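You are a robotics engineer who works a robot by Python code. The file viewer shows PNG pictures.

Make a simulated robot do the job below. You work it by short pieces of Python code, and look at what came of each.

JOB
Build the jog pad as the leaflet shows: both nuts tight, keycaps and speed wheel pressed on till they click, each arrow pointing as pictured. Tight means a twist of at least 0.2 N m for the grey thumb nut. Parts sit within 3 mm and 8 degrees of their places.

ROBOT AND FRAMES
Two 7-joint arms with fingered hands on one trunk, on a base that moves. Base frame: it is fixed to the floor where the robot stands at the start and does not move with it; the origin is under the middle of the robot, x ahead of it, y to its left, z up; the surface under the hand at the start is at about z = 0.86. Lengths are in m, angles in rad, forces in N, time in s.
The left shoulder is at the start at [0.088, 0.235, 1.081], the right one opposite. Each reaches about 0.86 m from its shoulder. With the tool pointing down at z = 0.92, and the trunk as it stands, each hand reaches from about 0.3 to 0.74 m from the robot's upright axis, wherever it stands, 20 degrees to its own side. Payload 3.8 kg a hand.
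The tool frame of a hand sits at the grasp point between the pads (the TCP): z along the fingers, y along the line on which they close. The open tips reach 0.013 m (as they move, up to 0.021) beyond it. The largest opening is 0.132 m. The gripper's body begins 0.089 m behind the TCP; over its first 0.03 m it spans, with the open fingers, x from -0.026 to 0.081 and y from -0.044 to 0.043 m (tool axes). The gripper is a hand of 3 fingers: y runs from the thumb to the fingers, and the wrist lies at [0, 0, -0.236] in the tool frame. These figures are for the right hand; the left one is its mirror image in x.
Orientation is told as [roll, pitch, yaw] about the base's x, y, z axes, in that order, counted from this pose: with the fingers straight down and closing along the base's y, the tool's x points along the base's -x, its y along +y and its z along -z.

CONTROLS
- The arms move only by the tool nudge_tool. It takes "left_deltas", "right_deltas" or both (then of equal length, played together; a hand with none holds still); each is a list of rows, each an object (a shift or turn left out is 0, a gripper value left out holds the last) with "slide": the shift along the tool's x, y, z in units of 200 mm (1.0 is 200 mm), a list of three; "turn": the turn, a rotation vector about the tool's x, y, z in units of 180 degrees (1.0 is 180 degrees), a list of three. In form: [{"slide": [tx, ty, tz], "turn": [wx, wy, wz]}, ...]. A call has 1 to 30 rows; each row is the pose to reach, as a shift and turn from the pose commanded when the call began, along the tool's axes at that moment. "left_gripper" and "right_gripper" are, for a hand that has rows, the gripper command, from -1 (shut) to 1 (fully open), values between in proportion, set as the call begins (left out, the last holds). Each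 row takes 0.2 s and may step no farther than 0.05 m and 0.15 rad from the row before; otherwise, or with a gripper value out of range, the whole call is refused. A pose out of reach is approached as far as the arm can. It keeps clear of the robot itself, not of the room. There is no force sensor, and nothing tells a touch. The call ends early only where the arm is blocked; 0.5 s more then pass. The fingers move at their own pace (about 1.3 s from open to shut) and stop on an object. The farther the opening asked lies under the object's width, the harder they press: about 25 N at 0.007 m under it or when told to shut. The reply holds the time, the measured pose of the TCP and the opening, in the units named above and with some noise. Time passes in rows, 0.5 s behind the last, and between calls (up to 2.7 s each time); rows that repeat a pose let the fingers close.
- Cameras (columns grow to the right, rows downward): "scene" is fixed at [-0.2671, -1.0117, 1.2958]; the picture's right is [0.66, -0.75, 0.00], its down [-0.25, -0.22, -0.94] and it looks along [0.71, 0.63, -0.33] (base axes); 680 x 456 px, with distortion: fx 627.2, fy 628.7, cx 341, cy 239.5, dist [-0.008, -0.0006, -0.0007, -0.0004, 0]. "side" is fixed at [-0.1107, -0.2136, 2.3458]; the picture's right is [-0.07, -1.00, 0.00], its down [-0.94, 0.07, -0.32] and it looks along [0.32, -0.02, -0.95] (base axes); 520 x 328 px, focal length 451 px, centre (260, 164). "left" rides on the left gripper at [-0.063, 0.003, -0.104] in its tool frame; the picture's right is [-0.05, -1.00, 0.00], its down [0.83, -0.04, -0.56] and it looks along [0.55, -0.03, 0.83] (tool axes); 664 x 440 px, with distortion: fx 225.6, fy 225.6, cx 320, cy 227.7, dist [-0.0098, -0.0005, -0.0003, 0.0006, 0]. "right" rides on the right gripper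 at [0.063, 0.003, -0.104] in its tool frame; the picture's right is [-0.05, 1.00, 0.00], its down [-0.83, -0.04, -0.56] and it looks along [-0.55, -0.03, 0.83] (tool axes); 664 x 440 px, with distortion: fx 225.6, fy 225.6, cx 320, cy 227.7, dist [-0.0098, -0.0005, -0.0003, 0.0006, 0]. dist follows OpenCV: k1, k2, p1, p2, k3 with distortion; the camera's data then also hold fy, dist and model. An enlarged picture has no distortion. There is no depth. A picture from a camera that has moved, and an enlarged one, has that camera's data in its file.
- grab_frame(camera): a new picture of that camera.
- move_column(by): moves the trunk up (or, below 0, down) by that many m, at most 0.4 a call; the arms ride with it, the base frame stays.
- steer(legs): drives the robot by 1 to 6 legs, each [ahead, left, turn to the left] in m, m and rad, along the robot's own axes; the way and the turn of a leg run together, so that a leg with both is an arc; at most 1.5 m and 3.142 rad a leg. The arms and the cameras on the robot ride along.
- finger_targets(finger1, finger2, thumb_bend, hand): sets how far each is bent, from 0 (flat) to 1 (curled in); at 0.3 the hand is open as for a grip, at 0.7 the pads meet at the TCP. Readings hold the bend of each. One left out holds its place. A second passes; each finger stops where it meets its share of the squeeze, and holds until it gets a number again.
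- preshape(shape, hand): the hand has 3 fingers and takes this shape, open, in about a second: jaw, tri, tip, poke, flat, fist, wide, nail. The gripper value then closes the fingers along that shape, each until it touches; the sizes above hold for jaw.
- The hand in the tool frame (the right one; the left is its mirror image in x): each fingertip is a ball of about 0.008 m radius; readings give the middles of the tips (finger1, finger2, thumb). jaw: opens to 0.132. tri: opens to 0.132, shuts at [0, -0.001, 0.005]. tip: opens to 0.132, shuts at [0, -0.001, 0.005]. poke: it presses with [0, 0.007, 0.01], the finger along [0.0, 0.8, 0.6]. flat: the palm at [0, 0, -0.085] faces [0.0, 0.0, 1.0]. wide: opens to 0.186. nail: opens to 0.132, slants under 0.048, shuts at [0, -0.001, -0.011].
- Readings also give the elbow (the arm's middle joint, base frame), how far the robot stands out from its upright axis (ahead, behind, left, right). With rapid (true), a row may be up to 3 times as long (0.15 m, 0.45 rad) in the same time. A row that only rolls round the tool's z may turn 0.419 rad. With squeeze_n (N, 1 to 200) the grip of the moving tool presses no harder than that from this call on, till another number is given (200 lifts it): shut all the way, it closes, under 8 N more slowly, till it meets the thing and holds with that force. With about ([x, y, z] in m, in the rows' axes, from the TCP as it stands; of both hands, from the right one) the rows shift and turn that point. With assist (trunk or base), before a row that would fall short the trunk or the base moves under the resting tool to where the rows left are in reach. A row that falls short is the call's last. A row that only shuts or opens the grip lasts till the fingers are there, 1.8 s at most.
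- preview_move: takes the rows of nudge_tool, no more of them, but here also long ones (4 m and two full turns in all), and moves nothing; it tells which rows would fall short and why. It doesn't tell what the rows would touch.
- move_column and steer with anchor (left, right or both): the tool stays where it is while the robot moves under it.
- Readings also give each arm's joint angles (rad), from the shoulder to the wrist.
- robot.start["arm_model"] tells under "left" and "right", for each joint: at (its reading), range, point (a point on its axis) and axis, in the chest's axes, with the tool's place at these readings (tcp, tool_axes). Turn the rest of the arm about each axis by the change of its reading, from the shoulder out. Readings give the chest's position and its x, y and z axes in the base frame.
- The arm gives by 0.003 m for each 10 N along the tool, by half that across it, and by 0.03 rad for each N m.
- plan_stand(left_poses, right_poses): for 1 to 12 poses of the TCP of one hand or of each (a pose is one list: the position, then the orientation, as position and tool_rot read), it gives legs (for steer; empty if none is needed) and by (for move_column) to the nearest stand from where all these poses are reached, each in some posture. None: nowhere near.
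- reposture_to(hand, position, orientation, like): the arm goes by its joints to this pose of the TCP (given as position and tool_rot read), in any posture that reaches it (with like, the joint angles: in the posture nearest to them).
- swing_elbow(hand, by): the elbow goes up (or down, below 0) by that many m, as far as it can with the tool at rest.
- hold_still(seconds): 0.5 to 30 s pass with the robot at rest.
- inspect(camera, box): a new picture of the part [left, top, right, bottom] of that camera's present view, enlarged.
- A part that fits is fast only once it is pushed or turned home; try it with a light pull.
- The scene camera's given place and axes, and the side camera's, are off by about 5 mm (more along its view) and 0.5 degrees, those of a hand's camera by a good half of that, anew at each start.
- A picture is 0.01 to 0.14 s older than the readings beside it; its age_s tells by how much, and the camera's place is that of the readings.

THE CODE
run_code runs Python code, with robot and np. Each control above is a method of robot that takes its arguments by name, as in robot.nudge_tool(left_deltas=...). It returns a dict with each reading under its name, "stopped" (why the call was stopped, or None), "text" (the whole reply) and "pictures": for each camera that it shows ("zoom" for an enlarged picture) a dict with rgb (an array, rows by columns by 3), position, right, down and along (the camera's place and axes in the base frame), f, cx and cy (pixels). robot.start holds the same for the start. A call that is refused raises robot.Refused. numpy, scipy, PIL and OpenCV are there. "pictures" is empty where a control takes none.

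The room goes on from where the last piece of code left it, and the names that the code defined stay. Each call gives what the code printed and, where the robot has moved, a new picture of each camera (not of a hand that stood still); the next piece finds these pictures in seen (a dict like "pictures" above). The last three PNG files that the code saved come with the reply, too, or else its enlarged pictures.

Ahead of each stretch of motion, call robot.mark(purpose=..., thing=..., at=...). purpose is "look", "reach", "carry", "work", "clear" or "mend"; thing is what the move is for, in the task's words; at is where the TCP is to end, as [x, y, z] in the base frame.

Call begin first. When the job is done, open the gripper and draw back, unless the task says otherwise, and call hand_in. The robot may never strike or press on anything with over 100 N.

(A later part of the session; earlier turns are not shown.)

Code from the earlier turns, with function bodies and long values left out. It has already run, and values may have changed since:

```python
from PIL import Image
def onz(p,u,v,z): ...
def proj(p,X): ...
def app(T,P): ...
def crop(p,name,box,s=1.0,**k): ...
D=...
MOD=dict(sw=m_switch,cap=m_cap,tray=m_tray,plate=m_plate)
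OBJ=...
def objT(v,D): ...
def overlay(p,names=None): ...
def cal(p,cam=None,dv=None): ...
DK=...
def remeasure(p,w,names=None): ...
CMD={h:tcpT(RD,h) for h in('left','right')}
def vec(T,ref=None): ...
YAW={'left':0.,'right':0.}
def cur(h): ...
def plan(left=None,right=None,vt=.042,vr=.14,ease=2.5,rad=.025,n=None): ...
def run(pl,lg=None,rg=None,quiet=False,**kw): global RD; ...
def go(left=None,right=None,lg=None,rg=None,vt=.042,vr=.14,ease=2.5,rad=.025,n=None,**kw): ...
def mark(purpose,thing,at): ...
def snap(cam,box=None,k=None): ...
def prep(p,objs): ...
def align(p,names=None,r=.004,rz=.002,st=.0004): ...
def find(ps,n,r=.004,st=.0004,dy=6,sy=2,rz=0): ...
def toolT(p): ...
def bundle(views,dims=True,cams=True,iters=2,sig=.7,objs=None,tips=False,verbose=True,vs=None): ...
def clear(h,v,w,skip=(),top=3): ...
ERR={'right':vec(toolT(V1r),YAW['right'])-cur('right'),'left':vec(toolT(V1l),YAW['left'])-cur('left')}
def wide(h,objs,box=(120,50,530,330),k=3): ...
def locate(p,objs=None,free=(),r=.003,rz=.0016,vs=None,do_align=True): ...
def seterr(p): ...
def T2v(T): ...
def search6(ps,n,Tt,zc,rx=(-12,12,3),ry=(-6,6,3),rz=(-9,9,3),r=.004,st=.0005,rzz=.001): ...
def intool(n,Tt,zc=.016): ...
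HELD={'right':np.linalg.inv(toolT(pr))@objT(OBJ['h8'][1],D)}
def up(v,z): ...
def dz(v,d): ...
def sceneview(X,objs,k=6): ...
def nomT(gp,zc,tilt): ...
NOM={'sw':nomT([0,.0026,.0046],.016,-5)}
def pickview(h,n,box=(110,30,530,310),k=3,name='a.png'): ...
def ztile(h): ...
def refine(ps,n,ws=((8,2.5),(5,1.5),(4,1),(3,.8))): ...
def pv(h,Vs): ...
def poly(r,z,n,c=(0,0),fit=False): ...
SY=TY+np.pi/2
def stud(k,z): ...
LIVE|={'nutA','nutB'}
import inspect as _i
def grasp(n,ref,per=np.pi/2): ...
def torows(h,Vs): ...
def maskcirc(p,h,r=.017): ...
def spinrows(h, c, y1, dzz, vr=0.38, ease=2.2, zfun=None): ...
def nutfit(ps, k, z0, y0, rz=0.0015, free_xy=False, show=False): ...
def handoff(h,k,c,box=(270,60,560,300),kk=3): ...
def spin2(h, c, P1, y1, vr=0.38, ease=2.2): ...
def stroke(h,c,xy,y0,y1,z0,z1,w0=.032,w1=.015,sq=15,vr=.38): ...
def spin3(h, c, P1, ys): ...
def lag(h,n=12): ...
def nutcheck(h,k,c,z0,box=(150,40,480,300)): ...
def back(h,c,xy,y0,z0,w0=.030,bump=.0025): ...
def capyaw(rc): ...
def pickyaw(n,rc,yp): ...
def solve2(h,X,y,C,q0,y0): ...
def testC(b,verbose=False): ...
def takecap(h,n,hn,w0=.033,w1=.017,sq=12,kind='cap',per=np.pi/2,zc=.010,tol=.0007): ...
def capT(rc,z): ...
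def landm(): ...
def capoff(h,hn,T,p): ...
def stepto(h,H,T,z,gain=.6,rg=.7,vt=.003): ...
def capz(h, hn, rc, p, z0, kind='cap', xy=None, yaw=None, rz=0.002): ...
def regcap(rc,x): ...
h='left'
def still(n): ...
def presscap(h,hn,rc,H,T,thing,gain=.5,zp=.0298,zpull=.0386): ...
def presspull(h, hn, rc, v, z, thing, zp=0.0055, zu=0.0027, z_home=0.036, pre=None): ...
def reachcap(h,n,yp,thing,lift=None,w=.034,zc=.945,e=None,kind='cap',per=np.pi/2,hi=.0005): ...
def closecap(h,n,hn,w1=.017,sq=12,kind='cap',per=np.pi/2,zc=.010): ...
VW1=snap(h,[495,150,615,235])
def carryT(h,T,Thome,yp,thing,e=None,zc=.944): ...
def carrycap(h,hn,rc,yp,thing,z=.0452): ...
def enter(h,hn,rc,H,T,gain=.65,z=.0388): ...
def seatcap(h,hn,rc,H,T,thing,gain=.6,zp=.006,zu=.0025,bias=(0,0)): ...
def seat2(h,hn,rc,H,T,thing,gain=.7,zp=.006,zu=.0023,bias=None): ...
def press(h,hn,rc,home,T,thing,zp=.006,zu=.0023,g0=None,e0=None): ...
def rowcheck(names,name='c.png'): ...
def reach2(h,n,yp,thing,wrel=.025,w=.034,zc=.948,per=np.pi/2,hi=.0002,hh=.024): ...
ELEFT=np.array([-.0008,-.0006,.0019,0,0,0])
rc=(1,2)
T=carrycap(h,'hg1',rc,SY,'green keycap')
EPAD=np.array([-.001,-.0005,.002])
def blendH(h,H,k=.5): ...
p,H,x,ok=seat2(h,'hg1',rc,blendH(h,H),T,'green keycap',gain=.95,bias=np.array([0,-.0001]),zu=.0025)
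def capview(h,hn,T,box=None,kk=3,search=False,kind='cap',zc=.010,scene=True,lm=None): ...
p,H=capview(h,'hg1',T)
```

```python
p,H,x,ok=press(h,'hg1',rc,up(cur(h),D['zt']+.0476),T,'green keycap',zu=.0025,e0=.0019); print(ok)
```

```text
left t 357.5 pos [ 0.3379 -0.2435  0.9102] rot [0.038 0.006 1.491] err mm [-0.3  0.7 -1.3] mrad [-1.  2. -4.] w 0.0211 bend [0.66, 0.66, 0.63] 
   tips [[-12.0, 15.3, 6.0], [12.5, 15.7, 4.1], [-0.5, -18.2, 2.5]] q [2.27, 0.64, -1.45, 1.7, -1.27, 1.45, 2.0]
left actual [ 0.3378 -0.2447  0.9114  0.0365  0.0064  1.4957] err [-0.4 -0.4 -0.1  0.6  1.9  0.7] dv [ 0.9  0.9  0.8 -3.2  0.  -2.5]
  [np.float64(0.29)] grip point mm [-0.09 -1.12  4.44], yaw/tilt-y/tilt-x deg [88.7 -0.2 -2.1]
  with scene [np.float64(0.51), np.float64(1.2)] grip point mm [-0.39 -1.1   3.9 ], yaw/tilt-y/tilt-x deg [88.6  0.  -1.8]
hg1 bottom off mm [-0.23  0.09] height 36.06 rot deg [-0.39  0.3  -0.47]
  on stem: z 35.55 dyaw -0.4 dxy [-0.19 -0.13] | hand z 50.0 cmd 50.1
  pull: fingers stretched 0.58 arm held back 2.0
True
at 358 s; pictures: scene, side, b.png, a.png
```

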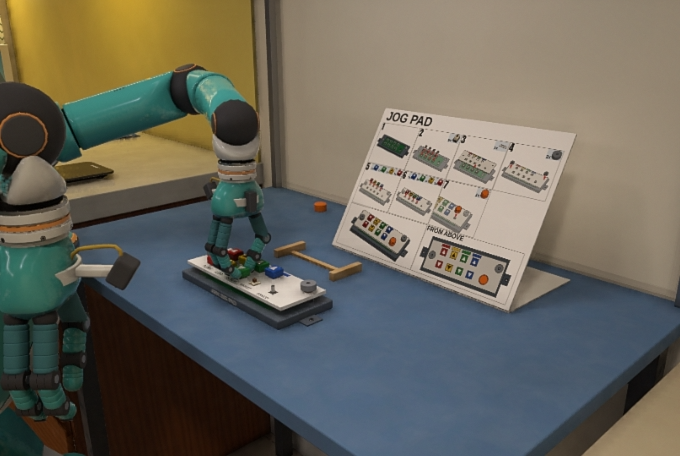

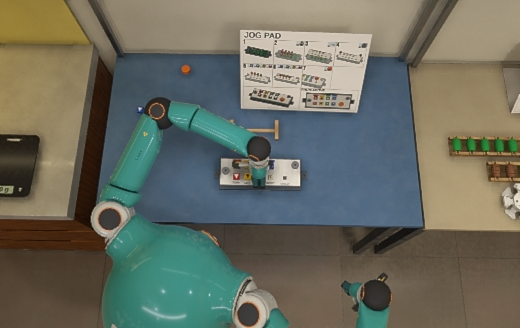

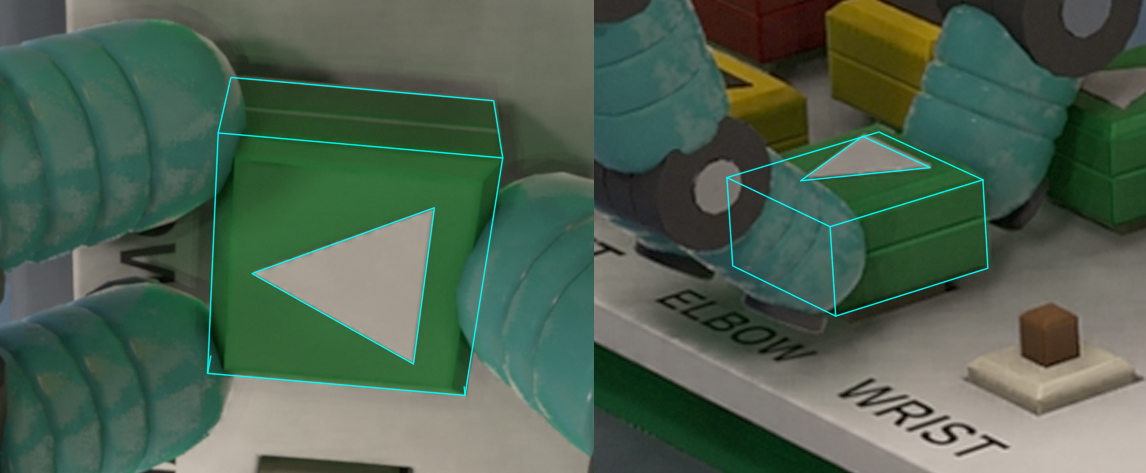

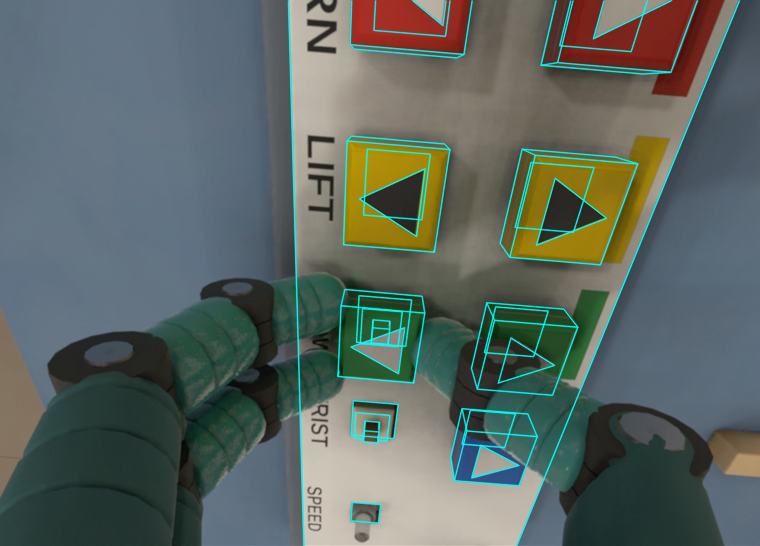

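```python
def reach2(h,n,yp,thing,wrel=.025,w=.034,zc=.948,per=np.pi/2,hi=.0004,hh=.024,descend=True):
    k=dict(left='lg',right='rg')[h]; g=grasp(n,yp,per); c0=cur(h); tg=g-ELEFT+[0,0,hi,0,0,0]
    print(n,'yaw',np.degrees(g[5]).round(1),'clear',clear(h,g,w,skip=(n,)))
    c1=c0+np.r_[CMD[h][:3,1]*[1,1,0]*(.0012+app(HELD[h],[0,0,.01])[1]),0,0,0]
    wp=[up(c1,.936),np.r_[c1[:2]*.9+tg[:2]*.1,zc,c0[3:5],c0[5]+(tg[5]-c0[5])*.1],np.r_[tg[:2],zc-.015,tg[3:]],dz(tg,hh)]
    V=plan(**{h:wp},ease=3.2,rad=.02)[h]; V=np.r_[[dz(c1,.0005),dz(c1,.004)],V]; V[2,:2]=c1[:2]
    print(len(V),'rows; clearance on the way',[clear(h,v,wrel,top=1,skip=(n,))[0] for v in V[:6]],min(clear(h,v,wrel,top=1,skip=(n,))[0] for v in V[4:]))
    t=robot.preview_move(**{h+'_deltas':torows(h,np.r_[V[:29],[tg]])})['text']
    if 'every row' not in t: print(t); return None
    mark('reach',thing,g); r=run({h:V},**{k:wrel})
    if not descend: return r
    p=pickview(h,n,box=(200,110,440,270)); g=grasp(n,YAW[h],per); e=(ERR[h]*.5+ELEFT*.5); e[3:]=0
    return go(**{h:[g-e+[0,0,hi,0,0,0]],k:w},vt=.009,ease=2),g
regcap(rc,x)
n='bl2'; rc=(1,3)
o=reach2(h,n,pickyaw(n,rc,SY),'blue keycap')
if o: zz=closecap(h,n,'hb2')
o=rowcheck(['k02','k11','k12'])
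```

```text
bl2 yaw 77.5 clear [(-0.1, 'table'), (320.6, 'plate/F'), (344.8, 'nutL/F')]
18 rows; clearance on the way [(-2.4, 'k02/T'), (-0.7, 'k02/T'), (2.9, 'k02/T'), (15.4, 'k02/T'), (23.0, 'k01/T'), (24.5, 'k00/F')] (22.4, 'table')
left t 362.0 pos [0.6364 0.166  0.8986] rot [0.035 0.001 1.352] err mm [-0.2  0.6  0.2] mrad [-0.  4. -1.] w 0.0258 bend [0.62, 0.63, 0.62] 
   tips [[-12.0, 19.9, 4.5], [12.1, 19.6, 4.7], [0.7, -21.1, 4.0]] q [1.92, 1.78, -1.45, 1.71, -1.3, 1.52, 0.69]
left actual [0.6364 0.1654 0.9002 0.035  0.0007 1.3525] err [-0.2 -0.   1.8  3.6  0.7 -0.4] dv [-0.1  0.3  0.5 -0.9 -0.2 -0.3]
  fit bl2 (122, 122, np.float64(0.45)) align (array([-0.0002, -0.0006,  0.    ]), np.float64(2.590690768534864))
left t 363.3 pos [0.6365 0.1647 0.875 ] rot [0.035 0.    1.352] err mm [ 0.2 -0.4  0.6] mrad [ 1.  3. -1.] w 0.0348 bend [0.6, 0.6, 0.59] 
   tips [[-12.3, 25.1, 5.9], [11.9, 24.8, 4.4], [0.3, -26.0, 4.3]] q [1.88, 1.78, -1.46, 1.72, -1.32, 1.46, 0.7]
left actual [0.6361 0.1637 0.8757 0.0332 0.0005 1.3525] err [-0.1 -1.4  1.3  1.8  0.5 -0.5] dv [ 1.1  0.6 -0.3  0.   1.1 -0.2]
left to grasp, tool axes mm/mrad [-1.   0.6 -0.2  1.8 -0.5 -0.5]
left t 364.7 pos [0.6365 0.1648 0.8752] rot [0.035 0.001 1.352] err mm [ 0.2 -0.3  0.8] mrad [-0.  4. -1.] w 0.0207 bend [0.65, 0.65, 0.63] 
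   tips [[-11.5, 16.3, 5.6], [12.3, 16.2, 5.8], [-0.6, -17.1, 2.9]] q [1.88, 1.78, -1.46, 1.72, -1.32, 1.46, 0.7]
left hb2 [np.float64(0.4)] grip point mm [-1.3  -0.37  3.14], yaw/tilt-y/tilt-x deg [89.3 -0.6 -3.3]
k02 [36.32 -0.05  0.03] 127
k11 [36.08  0.1  -0.05] 125
k12 [36.4  -0.01  0.  ] 144
at 365 s; pictures: scene, left, side, a.png, b.png, c.png
```

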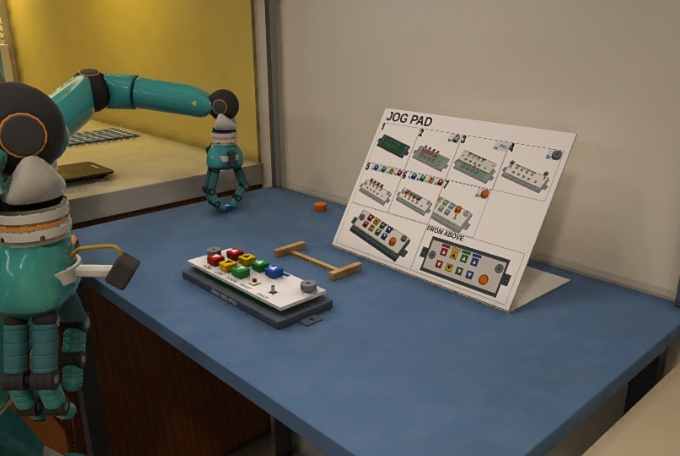

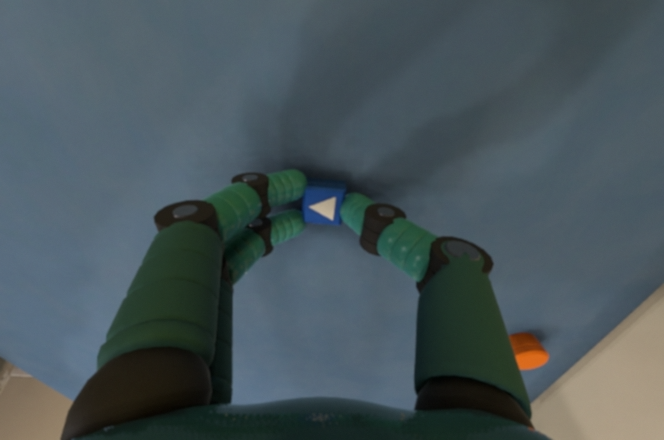

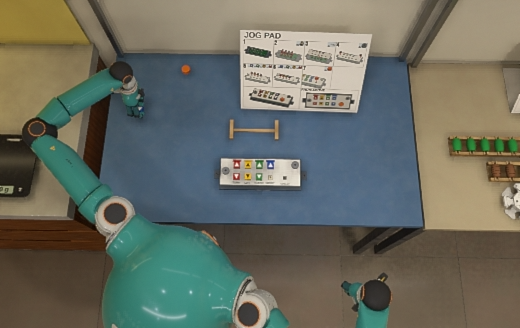

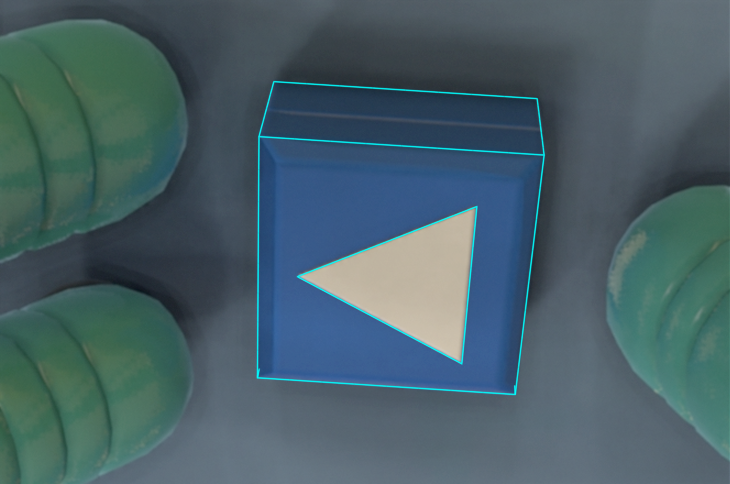

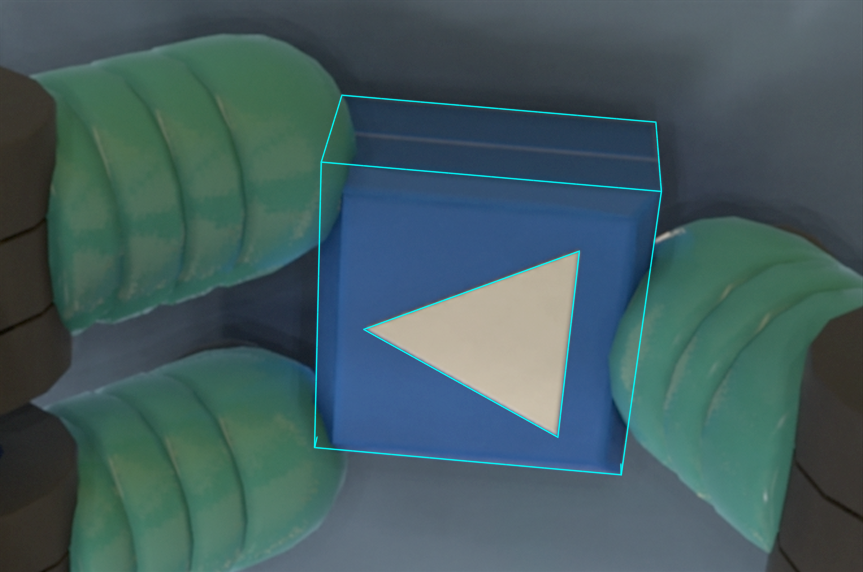

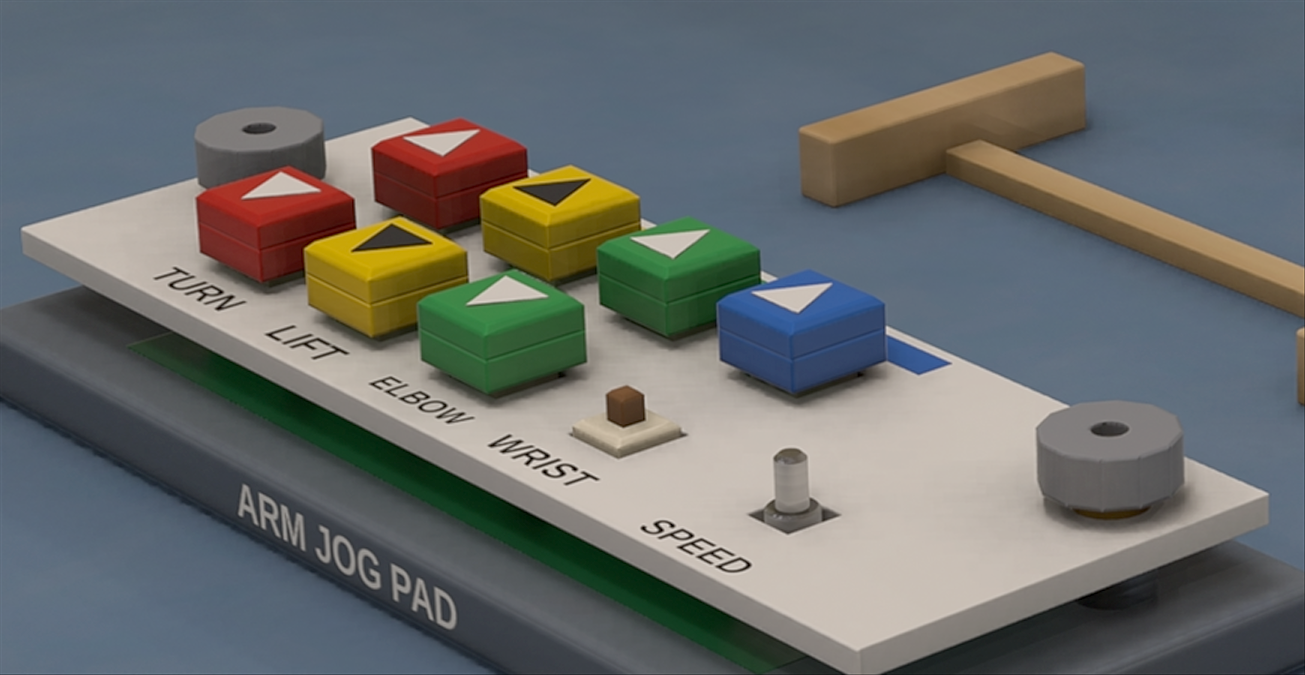

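```python
T=carrycap(h,'hb2',rc,SY,'blue keycap')
if T is not None: p,H=capview(h,'hb2',T,search=True)
```

```text
20 rows; min clearance (1.8, 'k03/T')
left t 369.2 pos [ 0.3354 -0.2815  0.9194] rot [0.043 0.006 1.486] err mm [-0.6  1.6  1.1] mrad [-2.  2. -4.] w 0.0206 bend [0.65, 0.65, 0.64] 
   tips [[-11.5, 16.3, 5.6], [12.3, 16.2, 5.8], [-0.6, -17.1, 2.9]] q [2.3, 0.53, -1.44, 1.51, -1.25, 1.48, 1.93]
left actual [ 0.3355 -0.2836  0.9202  0.0433  0.0044  1.4919] err [-0.4 -0.5  1.9  2.5  0.8  1.5] dv [-0.3  0.9  0.7  2.2  0.8 -1.7]
  [np.float64(0.25)] grip point mm [-0.48 -0.54  4.32], yaw/tilt-y/tilt-x deg [89.   0.  -2.5]
  with scene [np.float64(0.28), np.float64(0.13)] grip point mm [-0.95 -0.5   3.55], yaw/tilt-y/tilt-x deg [88.5 -0.3 -2.1]
hb2 bottom off mm [ 0.38 -0.24] height 45.27 rot deg [ 0.03  0.41 -0.72]
at 369 s; pictures: scene, left, side, b.png, a.png
```

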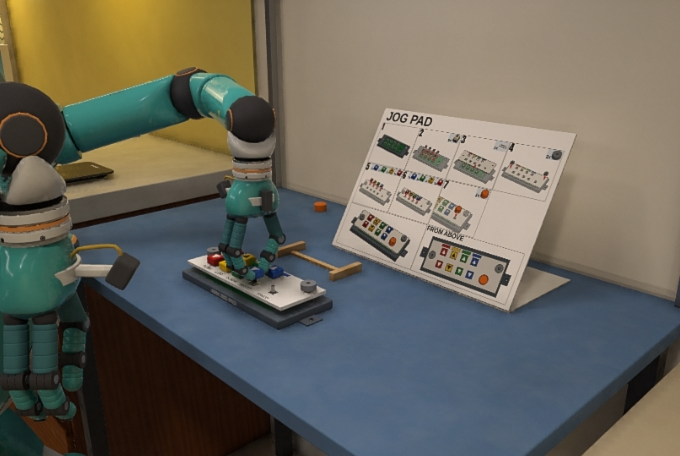

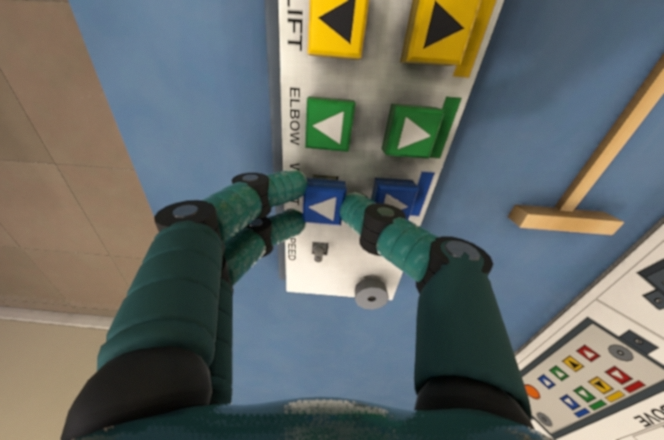

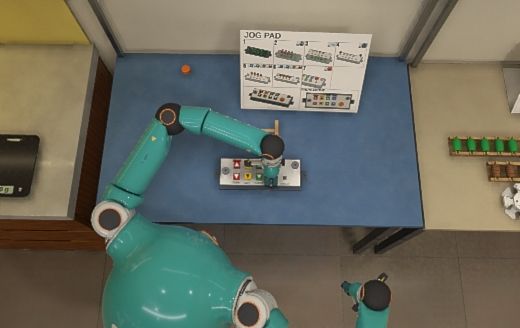

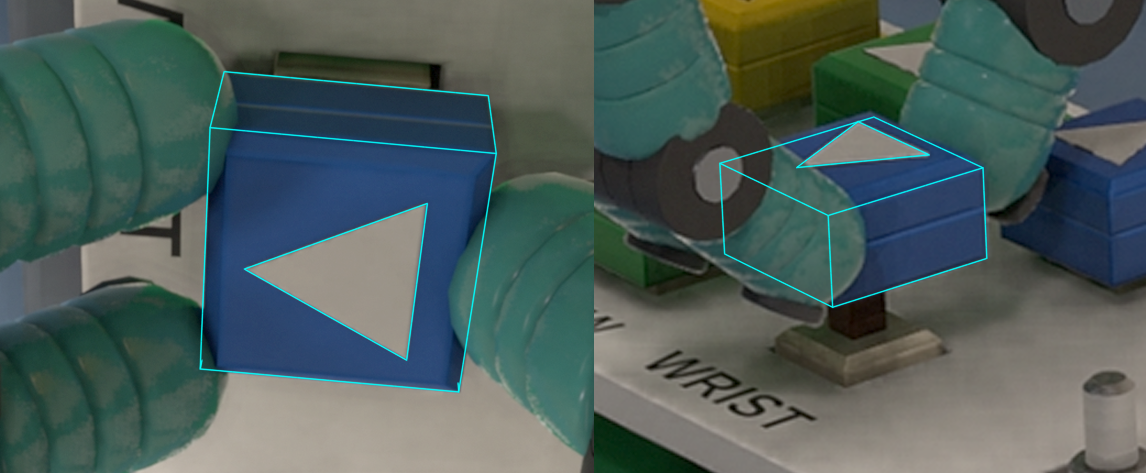

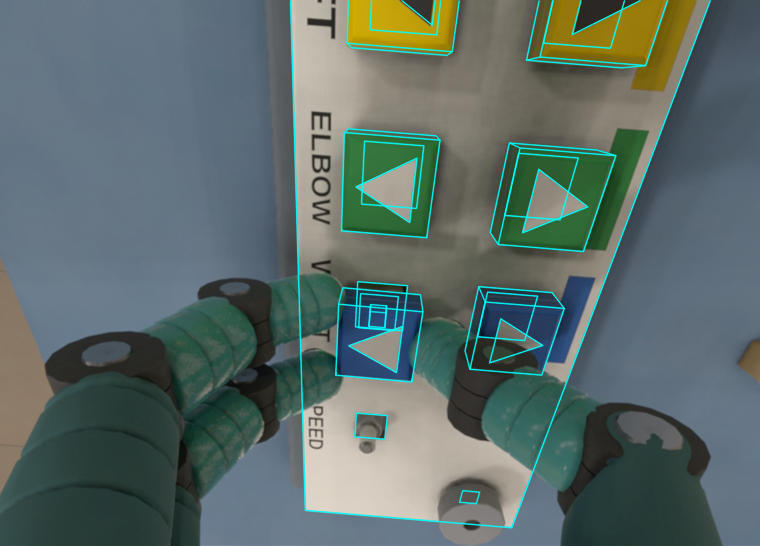

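```python
p,H,x,ok=seat2(h,'hb2',rc,blendH(h,H,.3),T,'blue keycap',gain=.9,bias=np.zeros(2),zu=.0025); print(ok)
```

```text
left t 370.4 pos [ 0.3352 -0.2823  0.9147] rot [0.045 0.008 1.496] err mm [-0.5  0.6  2.2] mrad [-4.  7.  1.] w 0.0206 bend [0.65, 0.65, 0.64] 
   tips [[-11.5, 16.3, 5.6], [12.3, 16.2, 5.8], [-0.6, -17.1, 2.9]] q [2.29, 0.53, -1.44, 1.52, -1.26, 1.48, 1.95]
left actual [ 0.3346 -0.2837  0.9152  0.0441  0.0033  1.4999] err [-1.2 -0.8  2.7  6.1 -0.3  4.5] dv [ 0.7  1.3 -0.2  2.3  0.6 -1.6]
  [np.float64(0.24)] grip point mm [-1.23 -0.58  2.94], yaw/tilt-y/tilt-x deg [89.1 -0.9 -3.5]
  with scene [np.float64(0.6), np.float64(0.5)] grip point mm [-0.98 -0.59  3.31], yaw/tilt-y/tilt-x deg [89.3 -1.9 -4. ]
hb2 bottom off mm [-0.12 -0.07] height 40.52 rot deg [ 1.58 -1.65  0.5 ]
  on stem: z 40.97 dyaw -0.1 dxy [-0.4  -0.01] | hand z 53.86 cmd 51.15
NOT ENTERED
False
at 370 s; pictures: scene, left, side, b.png, a.png
```

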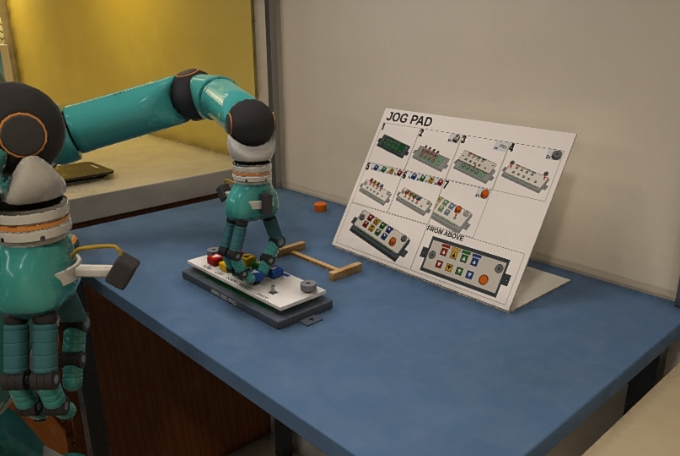

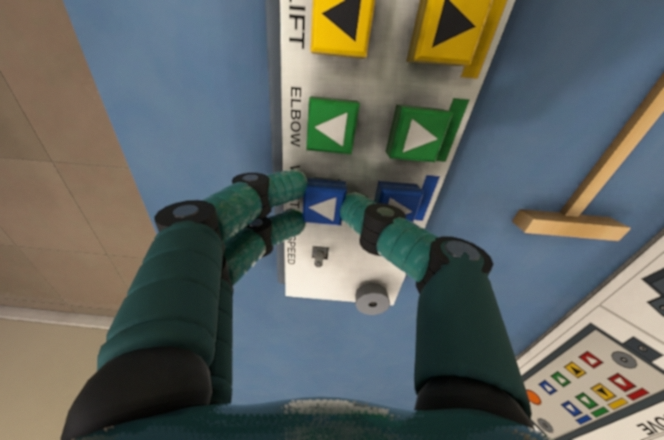

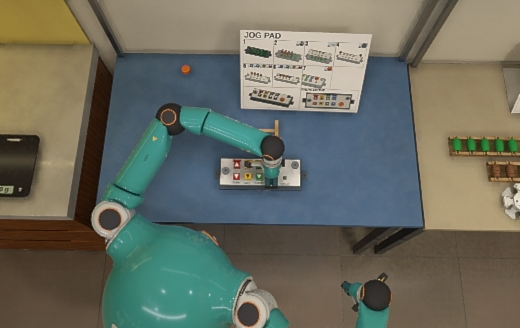

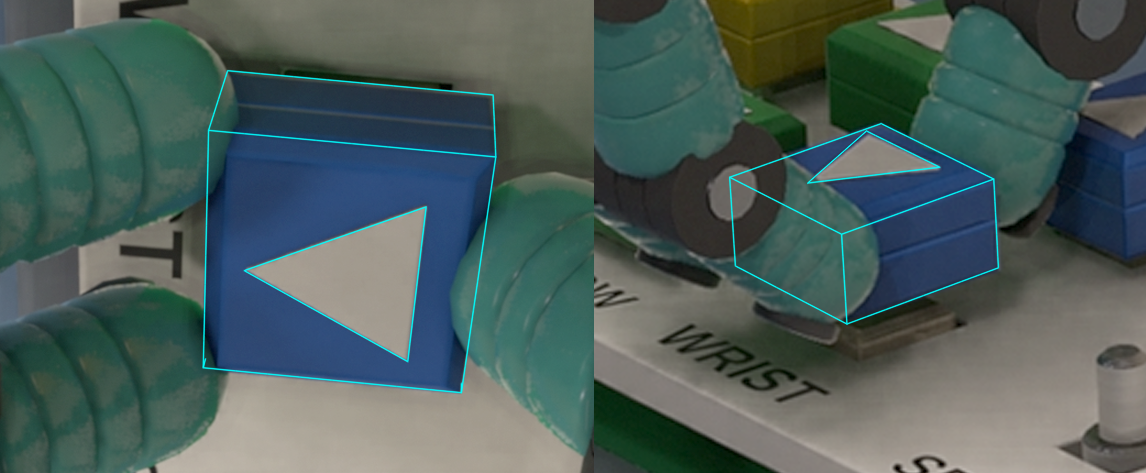

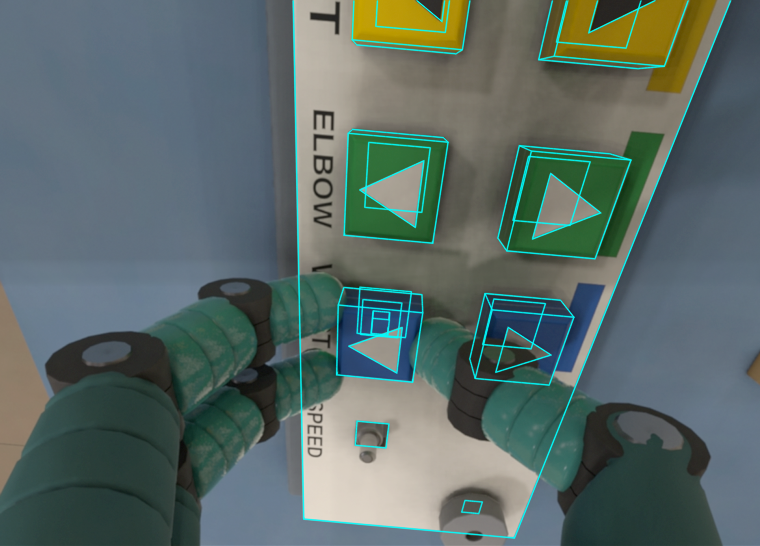

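```python
go(left=[cur(h)+[.0003,.0001,-.0018,0,0,0]],n=2)
p,H=capview(h,'hb2',T)
```

```text
left t 371.0 pos [ 0.3366 -0.2807  0.9121] rot [0.045 0.008 1.496] err mm [0.6 2.1 1.4] mrad [-4.  7.  1.] w 0.0206 bend [0.65, 0.65, 0.64] 
   tips [[-11.5, 16.3, 5.6], [12.3, 16.2, 5.8], [-0.6, -17.1, 2.9]] q [2.29, 0.53, -1.44, 1.52, -1.26, 1.47, 1.94]
left actual [ 0.3352 -0.2829  0.9127  0.0452  0.003   1.499 ] err [-0.8 -0.1  2.   7.2 -0.6  3.6] dv [-0.1  1.7  0.6  3.   0.5 -1.8]
  [np.float64(0.33)] grip point mm [-1.   -0.56  3.36], yaw/tilt-y/tilt-x deg [89.3 -0.6 -3.5]
  with scene [np.float64(0.51), np.float64(0.2)] grip point mm [-0.84 -0.55  3.63], yaw/tilt-y/tilt-x deg [88.9 -0.9 -2.9]
hb2 bottom off mm [0.26 0.47] height 37.67 rot deg [ 0.72 -0.39  0.03]
at 371 s; pictures: scene, side, b.png, a.png
```

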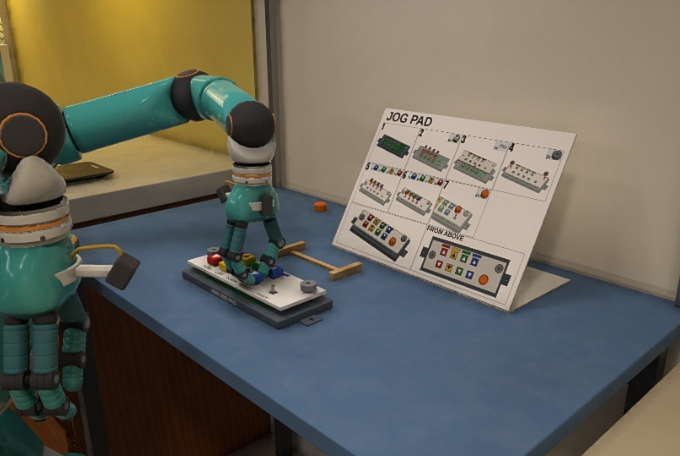

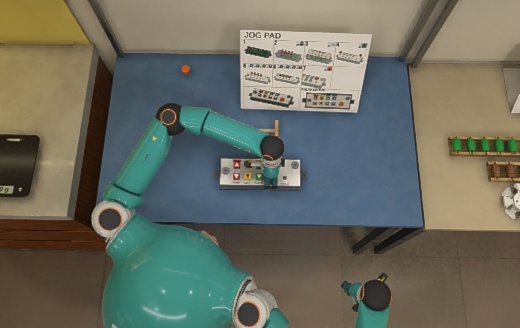

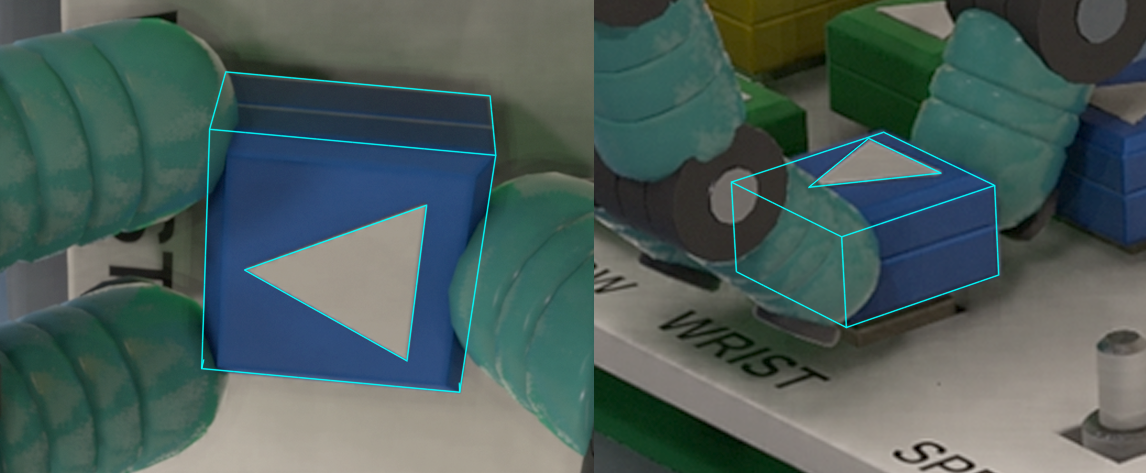

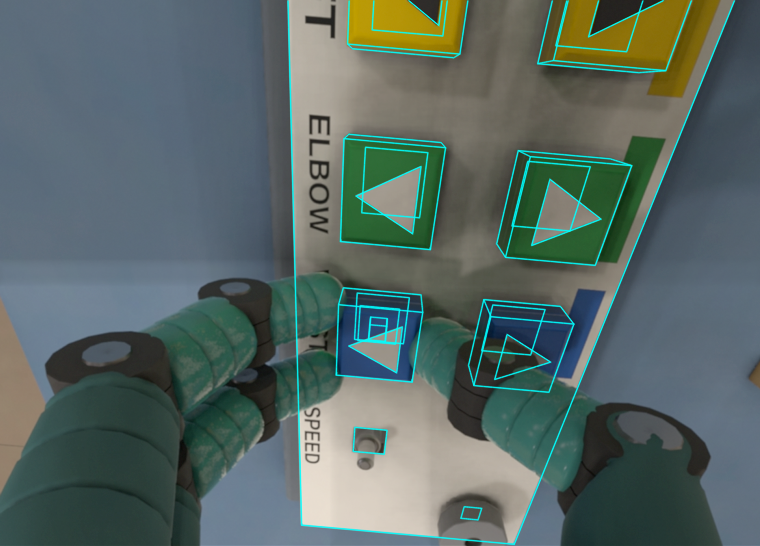

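```python
p,H,x,ok=press(h,'hb2',rc,up(cur(h)+[-.0001,-.0002,0,0,0,0],D['zt']+.0477),T,'blue keycap',zp=.0062,zu=.0026,e0=.002); print(ok)
```

```text
left t 373.0 pos [ 0.3357 -0.2822  0.9105] rot [0.045 0.008 1.496] err mm [-0.2  0.8 -1.2] mrad [-4.  7.  1.] w 0.0206 bend [0.65, 0.65, 0.64] 
   tips [[-11.5, 16.3, 5.6], [12.3, 16.2, 5.8], [-0.6, -17.1, 2.9]] q [2.29, 0.53, -1.45, 1.52, -1.26, 1.47, 1.94]
left actual [ 0.3352 -0.2835  0.9116  0.0437  0.0013  1.499 ] err [-0.7 -0.6 -0.1  5.7 -2.4  3.6] dv [ 1.   0.7  1.4  2.9 -0.1 -2.6]
  [np.float64(0.29)] grip point mm [-0.46 -0.6   4.68], yaw/tilt-y/tilt-x deg [88.7 -0.3 -2.2]
  with scene [np.float64(0.52), np.float64(0.56)] grip point mm [-0.28 -0.63  5.  ], yaw/tilt-y/tilt-x deg [88.9 -0.5 -2.7]
hb2 bottom off mm [ 0.19 -0.79] height 35.19 rot deg [ 0.46 -0.26  0.08]
  on stem: z 36.32 dyaw -0.7 dxy [ 0.21 -0.18] | hand z 50.21 cmd 50.3
  pull: fingers stretched 1.37 arm held back 2.09
True
at 373 s; pictures: scene, side, b.png, a.png
```

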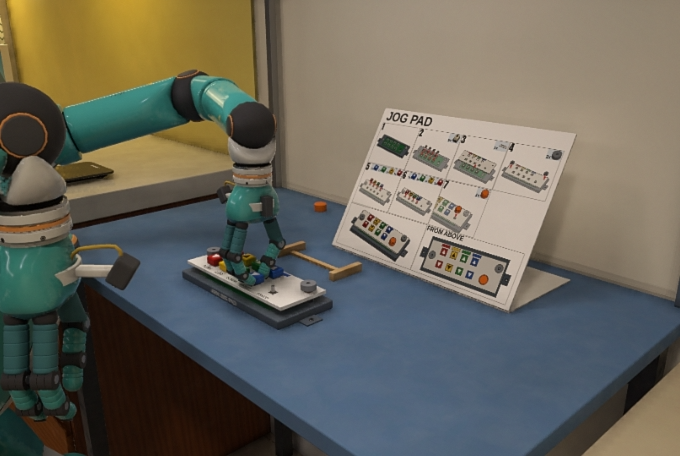

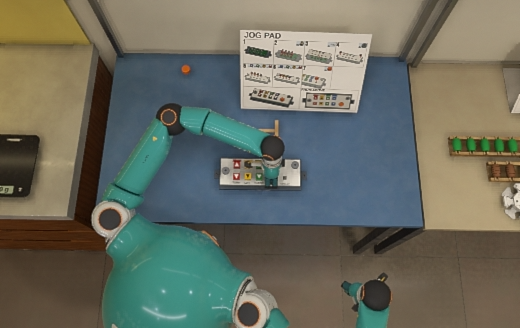

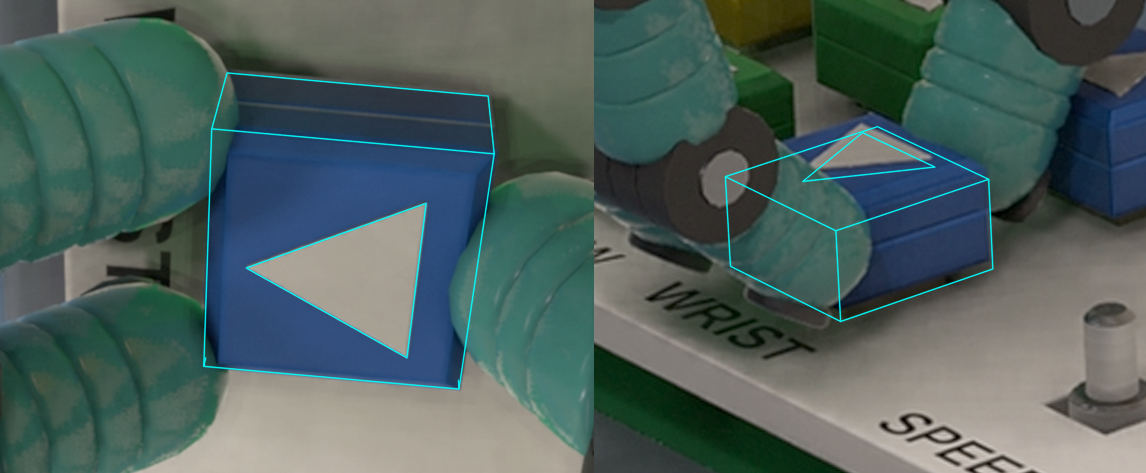

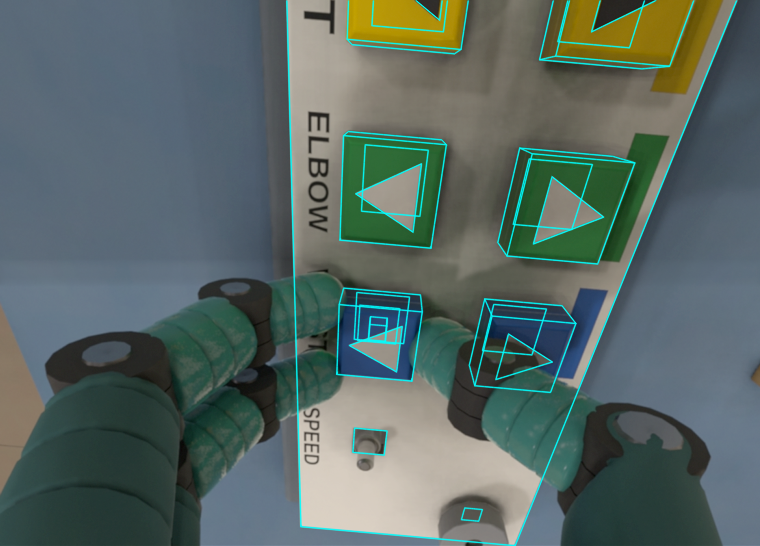

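```python
regcap(rc,x)
OBJ['wh']=['wheel',np.array([.792,-.003,0,0.])]
zs=sceneview(np.array([.792,-.003,D['zt']+.008]),['wh']); zd=snap('side',[143,42,230,97]); prep(zd,['wh']); VW1['objs']=['wh']; VW1['sig']=2.5
print(find([zs,zd],'wh',r=.006,st=.0004,dy=0,sy=1))
print(align(VW1,['wh'],r=.004,rz=0))
ims=[crop(cal(zs),None,[270,170,410,280],s=4,step=0,lines=overlay(cal(zs),['wh'])),crop(cal(VW1),None,[0,0,664,440],s=1,step=0,lines=overlay(cal(VW1),['wh']))]
Image.fromarray(np.hstack([i[:440] for i in ims])).save('a.png'); print(OBJ['wh'])
```

```text
(array([-0.0036,  0.0004,  0.    ,  0.    ]), np.float64(1.5476976930808148))
(array([ 0.002,  0.004, -0.   ]), np.float64(1.8174772668286996))
['wheel', array([ 0.7884, -0.0026,  0.    ,  0.    ])]
at 373 s; pictures: a.png
```

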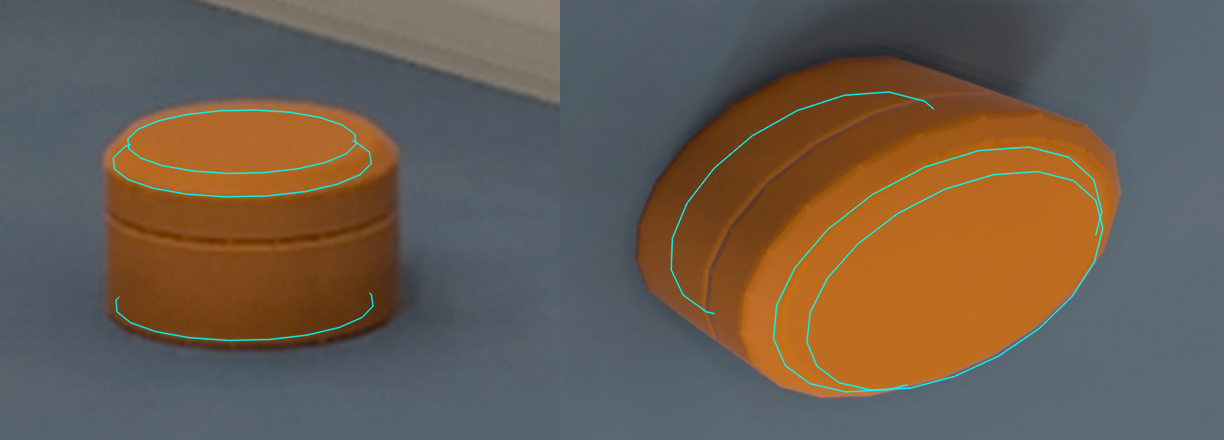

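```python
D.update(wr=.015,wz=.0155,wz2=.0177,wr2=.0127,ws=.0103)
def m_wheel(D): return poly(D['wr'],0,20,fit=True)+poly(D['wr'],D['wz'],20,fit=True)+poly(D['wr2'],D['wz2'],20,fit=True)+poly(D['wr'],D['ws'],20,fit=True),[(0,0,0,D['wz'],D['wr']*.99,-1),(0,0,0,D['wz2'],D['wr2']*.99,-1)]
MOD['wheel']=m_wheel; DK['wheel']=['wr','wz','wz2','wr2','ws']
VW1['dv']=np.zeros(6); print(find([zs,zd],'wh',r=.006,st=.0004,dy=0,sy=1)); print(align(VW1,['wh'],r=.003,rz=0))
zt0=D['zt']; DK_=DK['wheel']
for w,sg in((8,2),(5,1.2),(4,.8),(3,.7)):
    for v in (zs,zd,VW1): remeasure(v,w if v is VW1 else max(3,w-3))
    bundle([zs,zd,VW1],dims=True,cams=False,sig=sg,objs=['wh'],verbose=False); D['zt']=zt0
print(OBJ['wh'],{k:round(D[k]*1e3,2) for k in DK['wheel']},VW1['dv']*1e3)
ims=[crop(cal(zs),None,[270,170,410,280],s=4,step=0,lines=overlay(cal(zs),['wh'])),crop(cal(VW1),None,[0,0,664,440],s=1,step=0,lines=overlay(cal(VW1),['wh']))]
Image.fromarray(np.hstack([i[:440] for i in ims])).save('a.png')
R_=D['wr']; yf=np.sqrt((R_+.008)**2-.012**2); ww=yf+R_+.009-.017; yc=ww/2+.008-yf; print('contact opening',ww,'centre y',yc)
NOM['wheel']=nomT([0,yc-.0002,.0045],.0112,-1.2); LIVE.add('wh')
for y in (.5,1.,1.48):
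    OBJ['wh'][1][3]=y; g=grasp('wh',y); HELD['tmp']=NOM['wheel']; Tt=vec(objT([*stud('S',0)[:2],.035,y],D)@np.linalg.inv(NOM['wheel']),y)
    print(y,clear(h,g,.04,skip=('wh',)),clear(h,Tt,ww-.003),clear(h,Tt,.036)); pv(h,[up(cur(h),.95),up(g,.94),g,up(g,.95),up(Tt,.95),Tt])
```

```text
(array([ 0.    , -0.0016,  0.    ,  0.    ]), np.float64(1.7691550784810885))
(array([ 0.0022, -0.0002, -0.    ]), np.float64(4.287709935942959))
['wheel', array([ 0.7877, -0.0045,  0.    , -0.029 ])] {'wr': 15.01, 'wz': 15.79, 'wz2': 17.76, 'wr2': 13.16, 'ws': 10.83} [ 0.8179 -0.1729 -0.9045  0.9606  1.9741 -0.3026]
contact opening 0.026644564649085503 centre y 0.001688374605122018
0.5 [(1.5, 'table'), (360.9, 'plate/F'), (397.0, 'nutL/F')] [(3.1, 'k13/F'), (3.7, 'plate/T'), (10.7, 'nutR/T')] [(-0.2, 'k13/F'), (3.8, 'plate/T'), (6.7, 'nutR/T')]
left hand would fall short: row 2, 3, 4 (row 2: the arm is stretched; short by 0.015 m and 0.035 rad; another posture of the arm reaches the last pose; with assist the robot looks for a place from which the rows are in reach)
1.0 [(1.5, 'table'), (337.8, 'plate/F'), (372.8, 'k00/F')] [(3.6, 'plate/T'), (9.1, 'nutR/T'), (9.5, 'k13/F')] [(3.8, 'plate/T'), (4.5, 'nutR/T'), (8.8, 'k13/F')]
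left hand would fall short: row 2, 3, 4 (row 2: the arm is stretched; short by 0.017 m and 0.017 rad; another posture of the arm reaches the last pose; with assist the robot looks for a place from which the rows are in reach)
1.48 [(1.5, 'table'), (325.7, 'plate/F'), (358.7, 'k00/F')] [(3.6, 'plate/T'), (17.4, 'nutR/T'), (19.1, 'k13/F')] [(3.8, 'plate/T'), (15.2, 'nutR/T'), (21.4, 'k13/F')]
left hand would fall short: row 2, 3, 4 (row 2: the arm is stretched; short by 0.017 m and 0.0 rad; another posture of the arm reaches the last pose; with assist the robot looks for a place from which the rows are in reach)
at 373 s; pictures: scene, side, a.png
```

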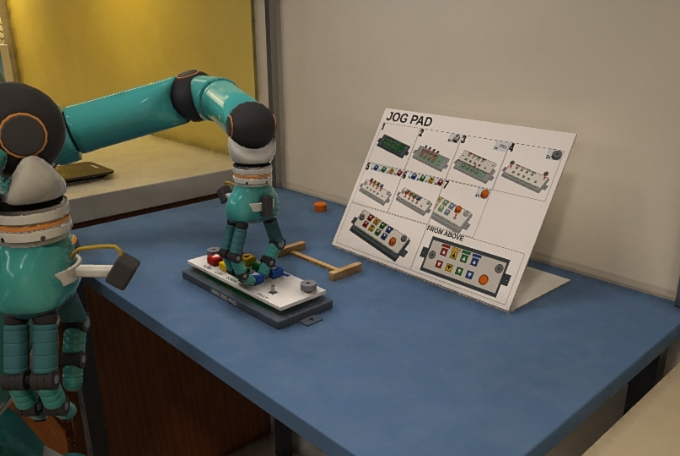

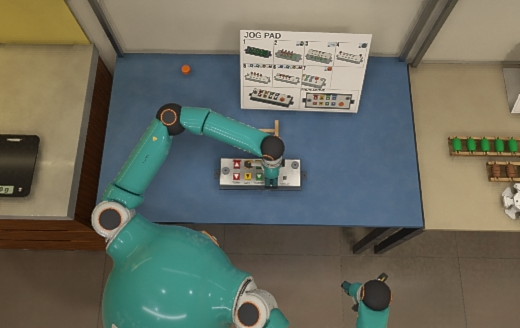

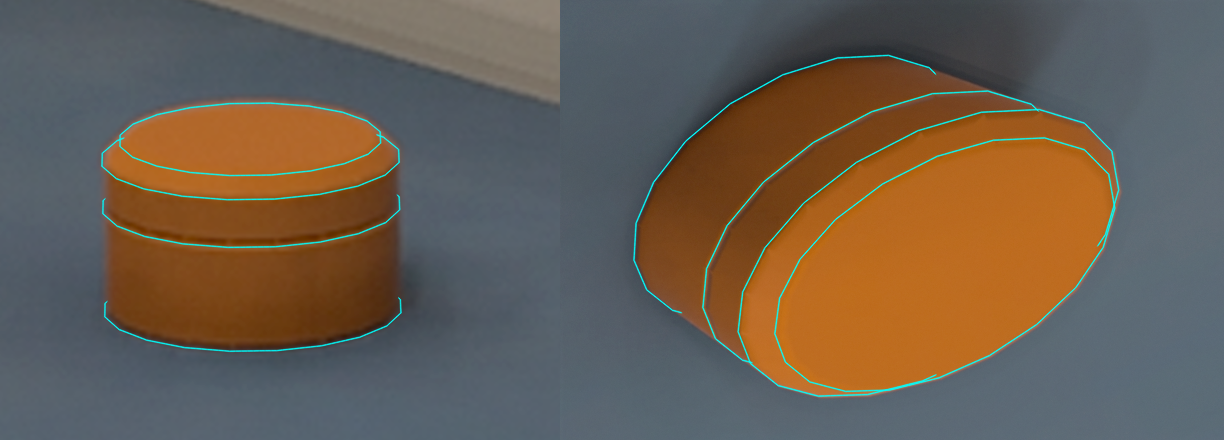

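```python
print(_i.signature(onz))
z=snap('scene',[240,130,390,230]); prep(z,[]); q=cal(z)
L=[]
for xx in (.84,.86,.88):
    for zz_ in (D['zt'],):
        L.append(tuple(proj(q,np.array([[xx+.093*-.2,-.2,zz_],[xx+.093*.3,.3,zz_]]))))
crop(q,'a.png',[0,0,680,454],s=1.6,step=0,lines=L)
z2=snap('side',[100,10,250,105]); prep(z2,[]); q2=cal(z2)
L=[tuple(proj(q2,np.array([[xx+.093*-.2,-.2,D['zt']],[xx+.093*.3,.3,D['zt']]]))) for xx in (.84,.86,.88)]
crop(q2,'b.png',[0,0,520,329],s=2.2,step=0,lines=L)
```

```text
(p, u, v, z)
at 373 s; pictures: a.png, b.png
```

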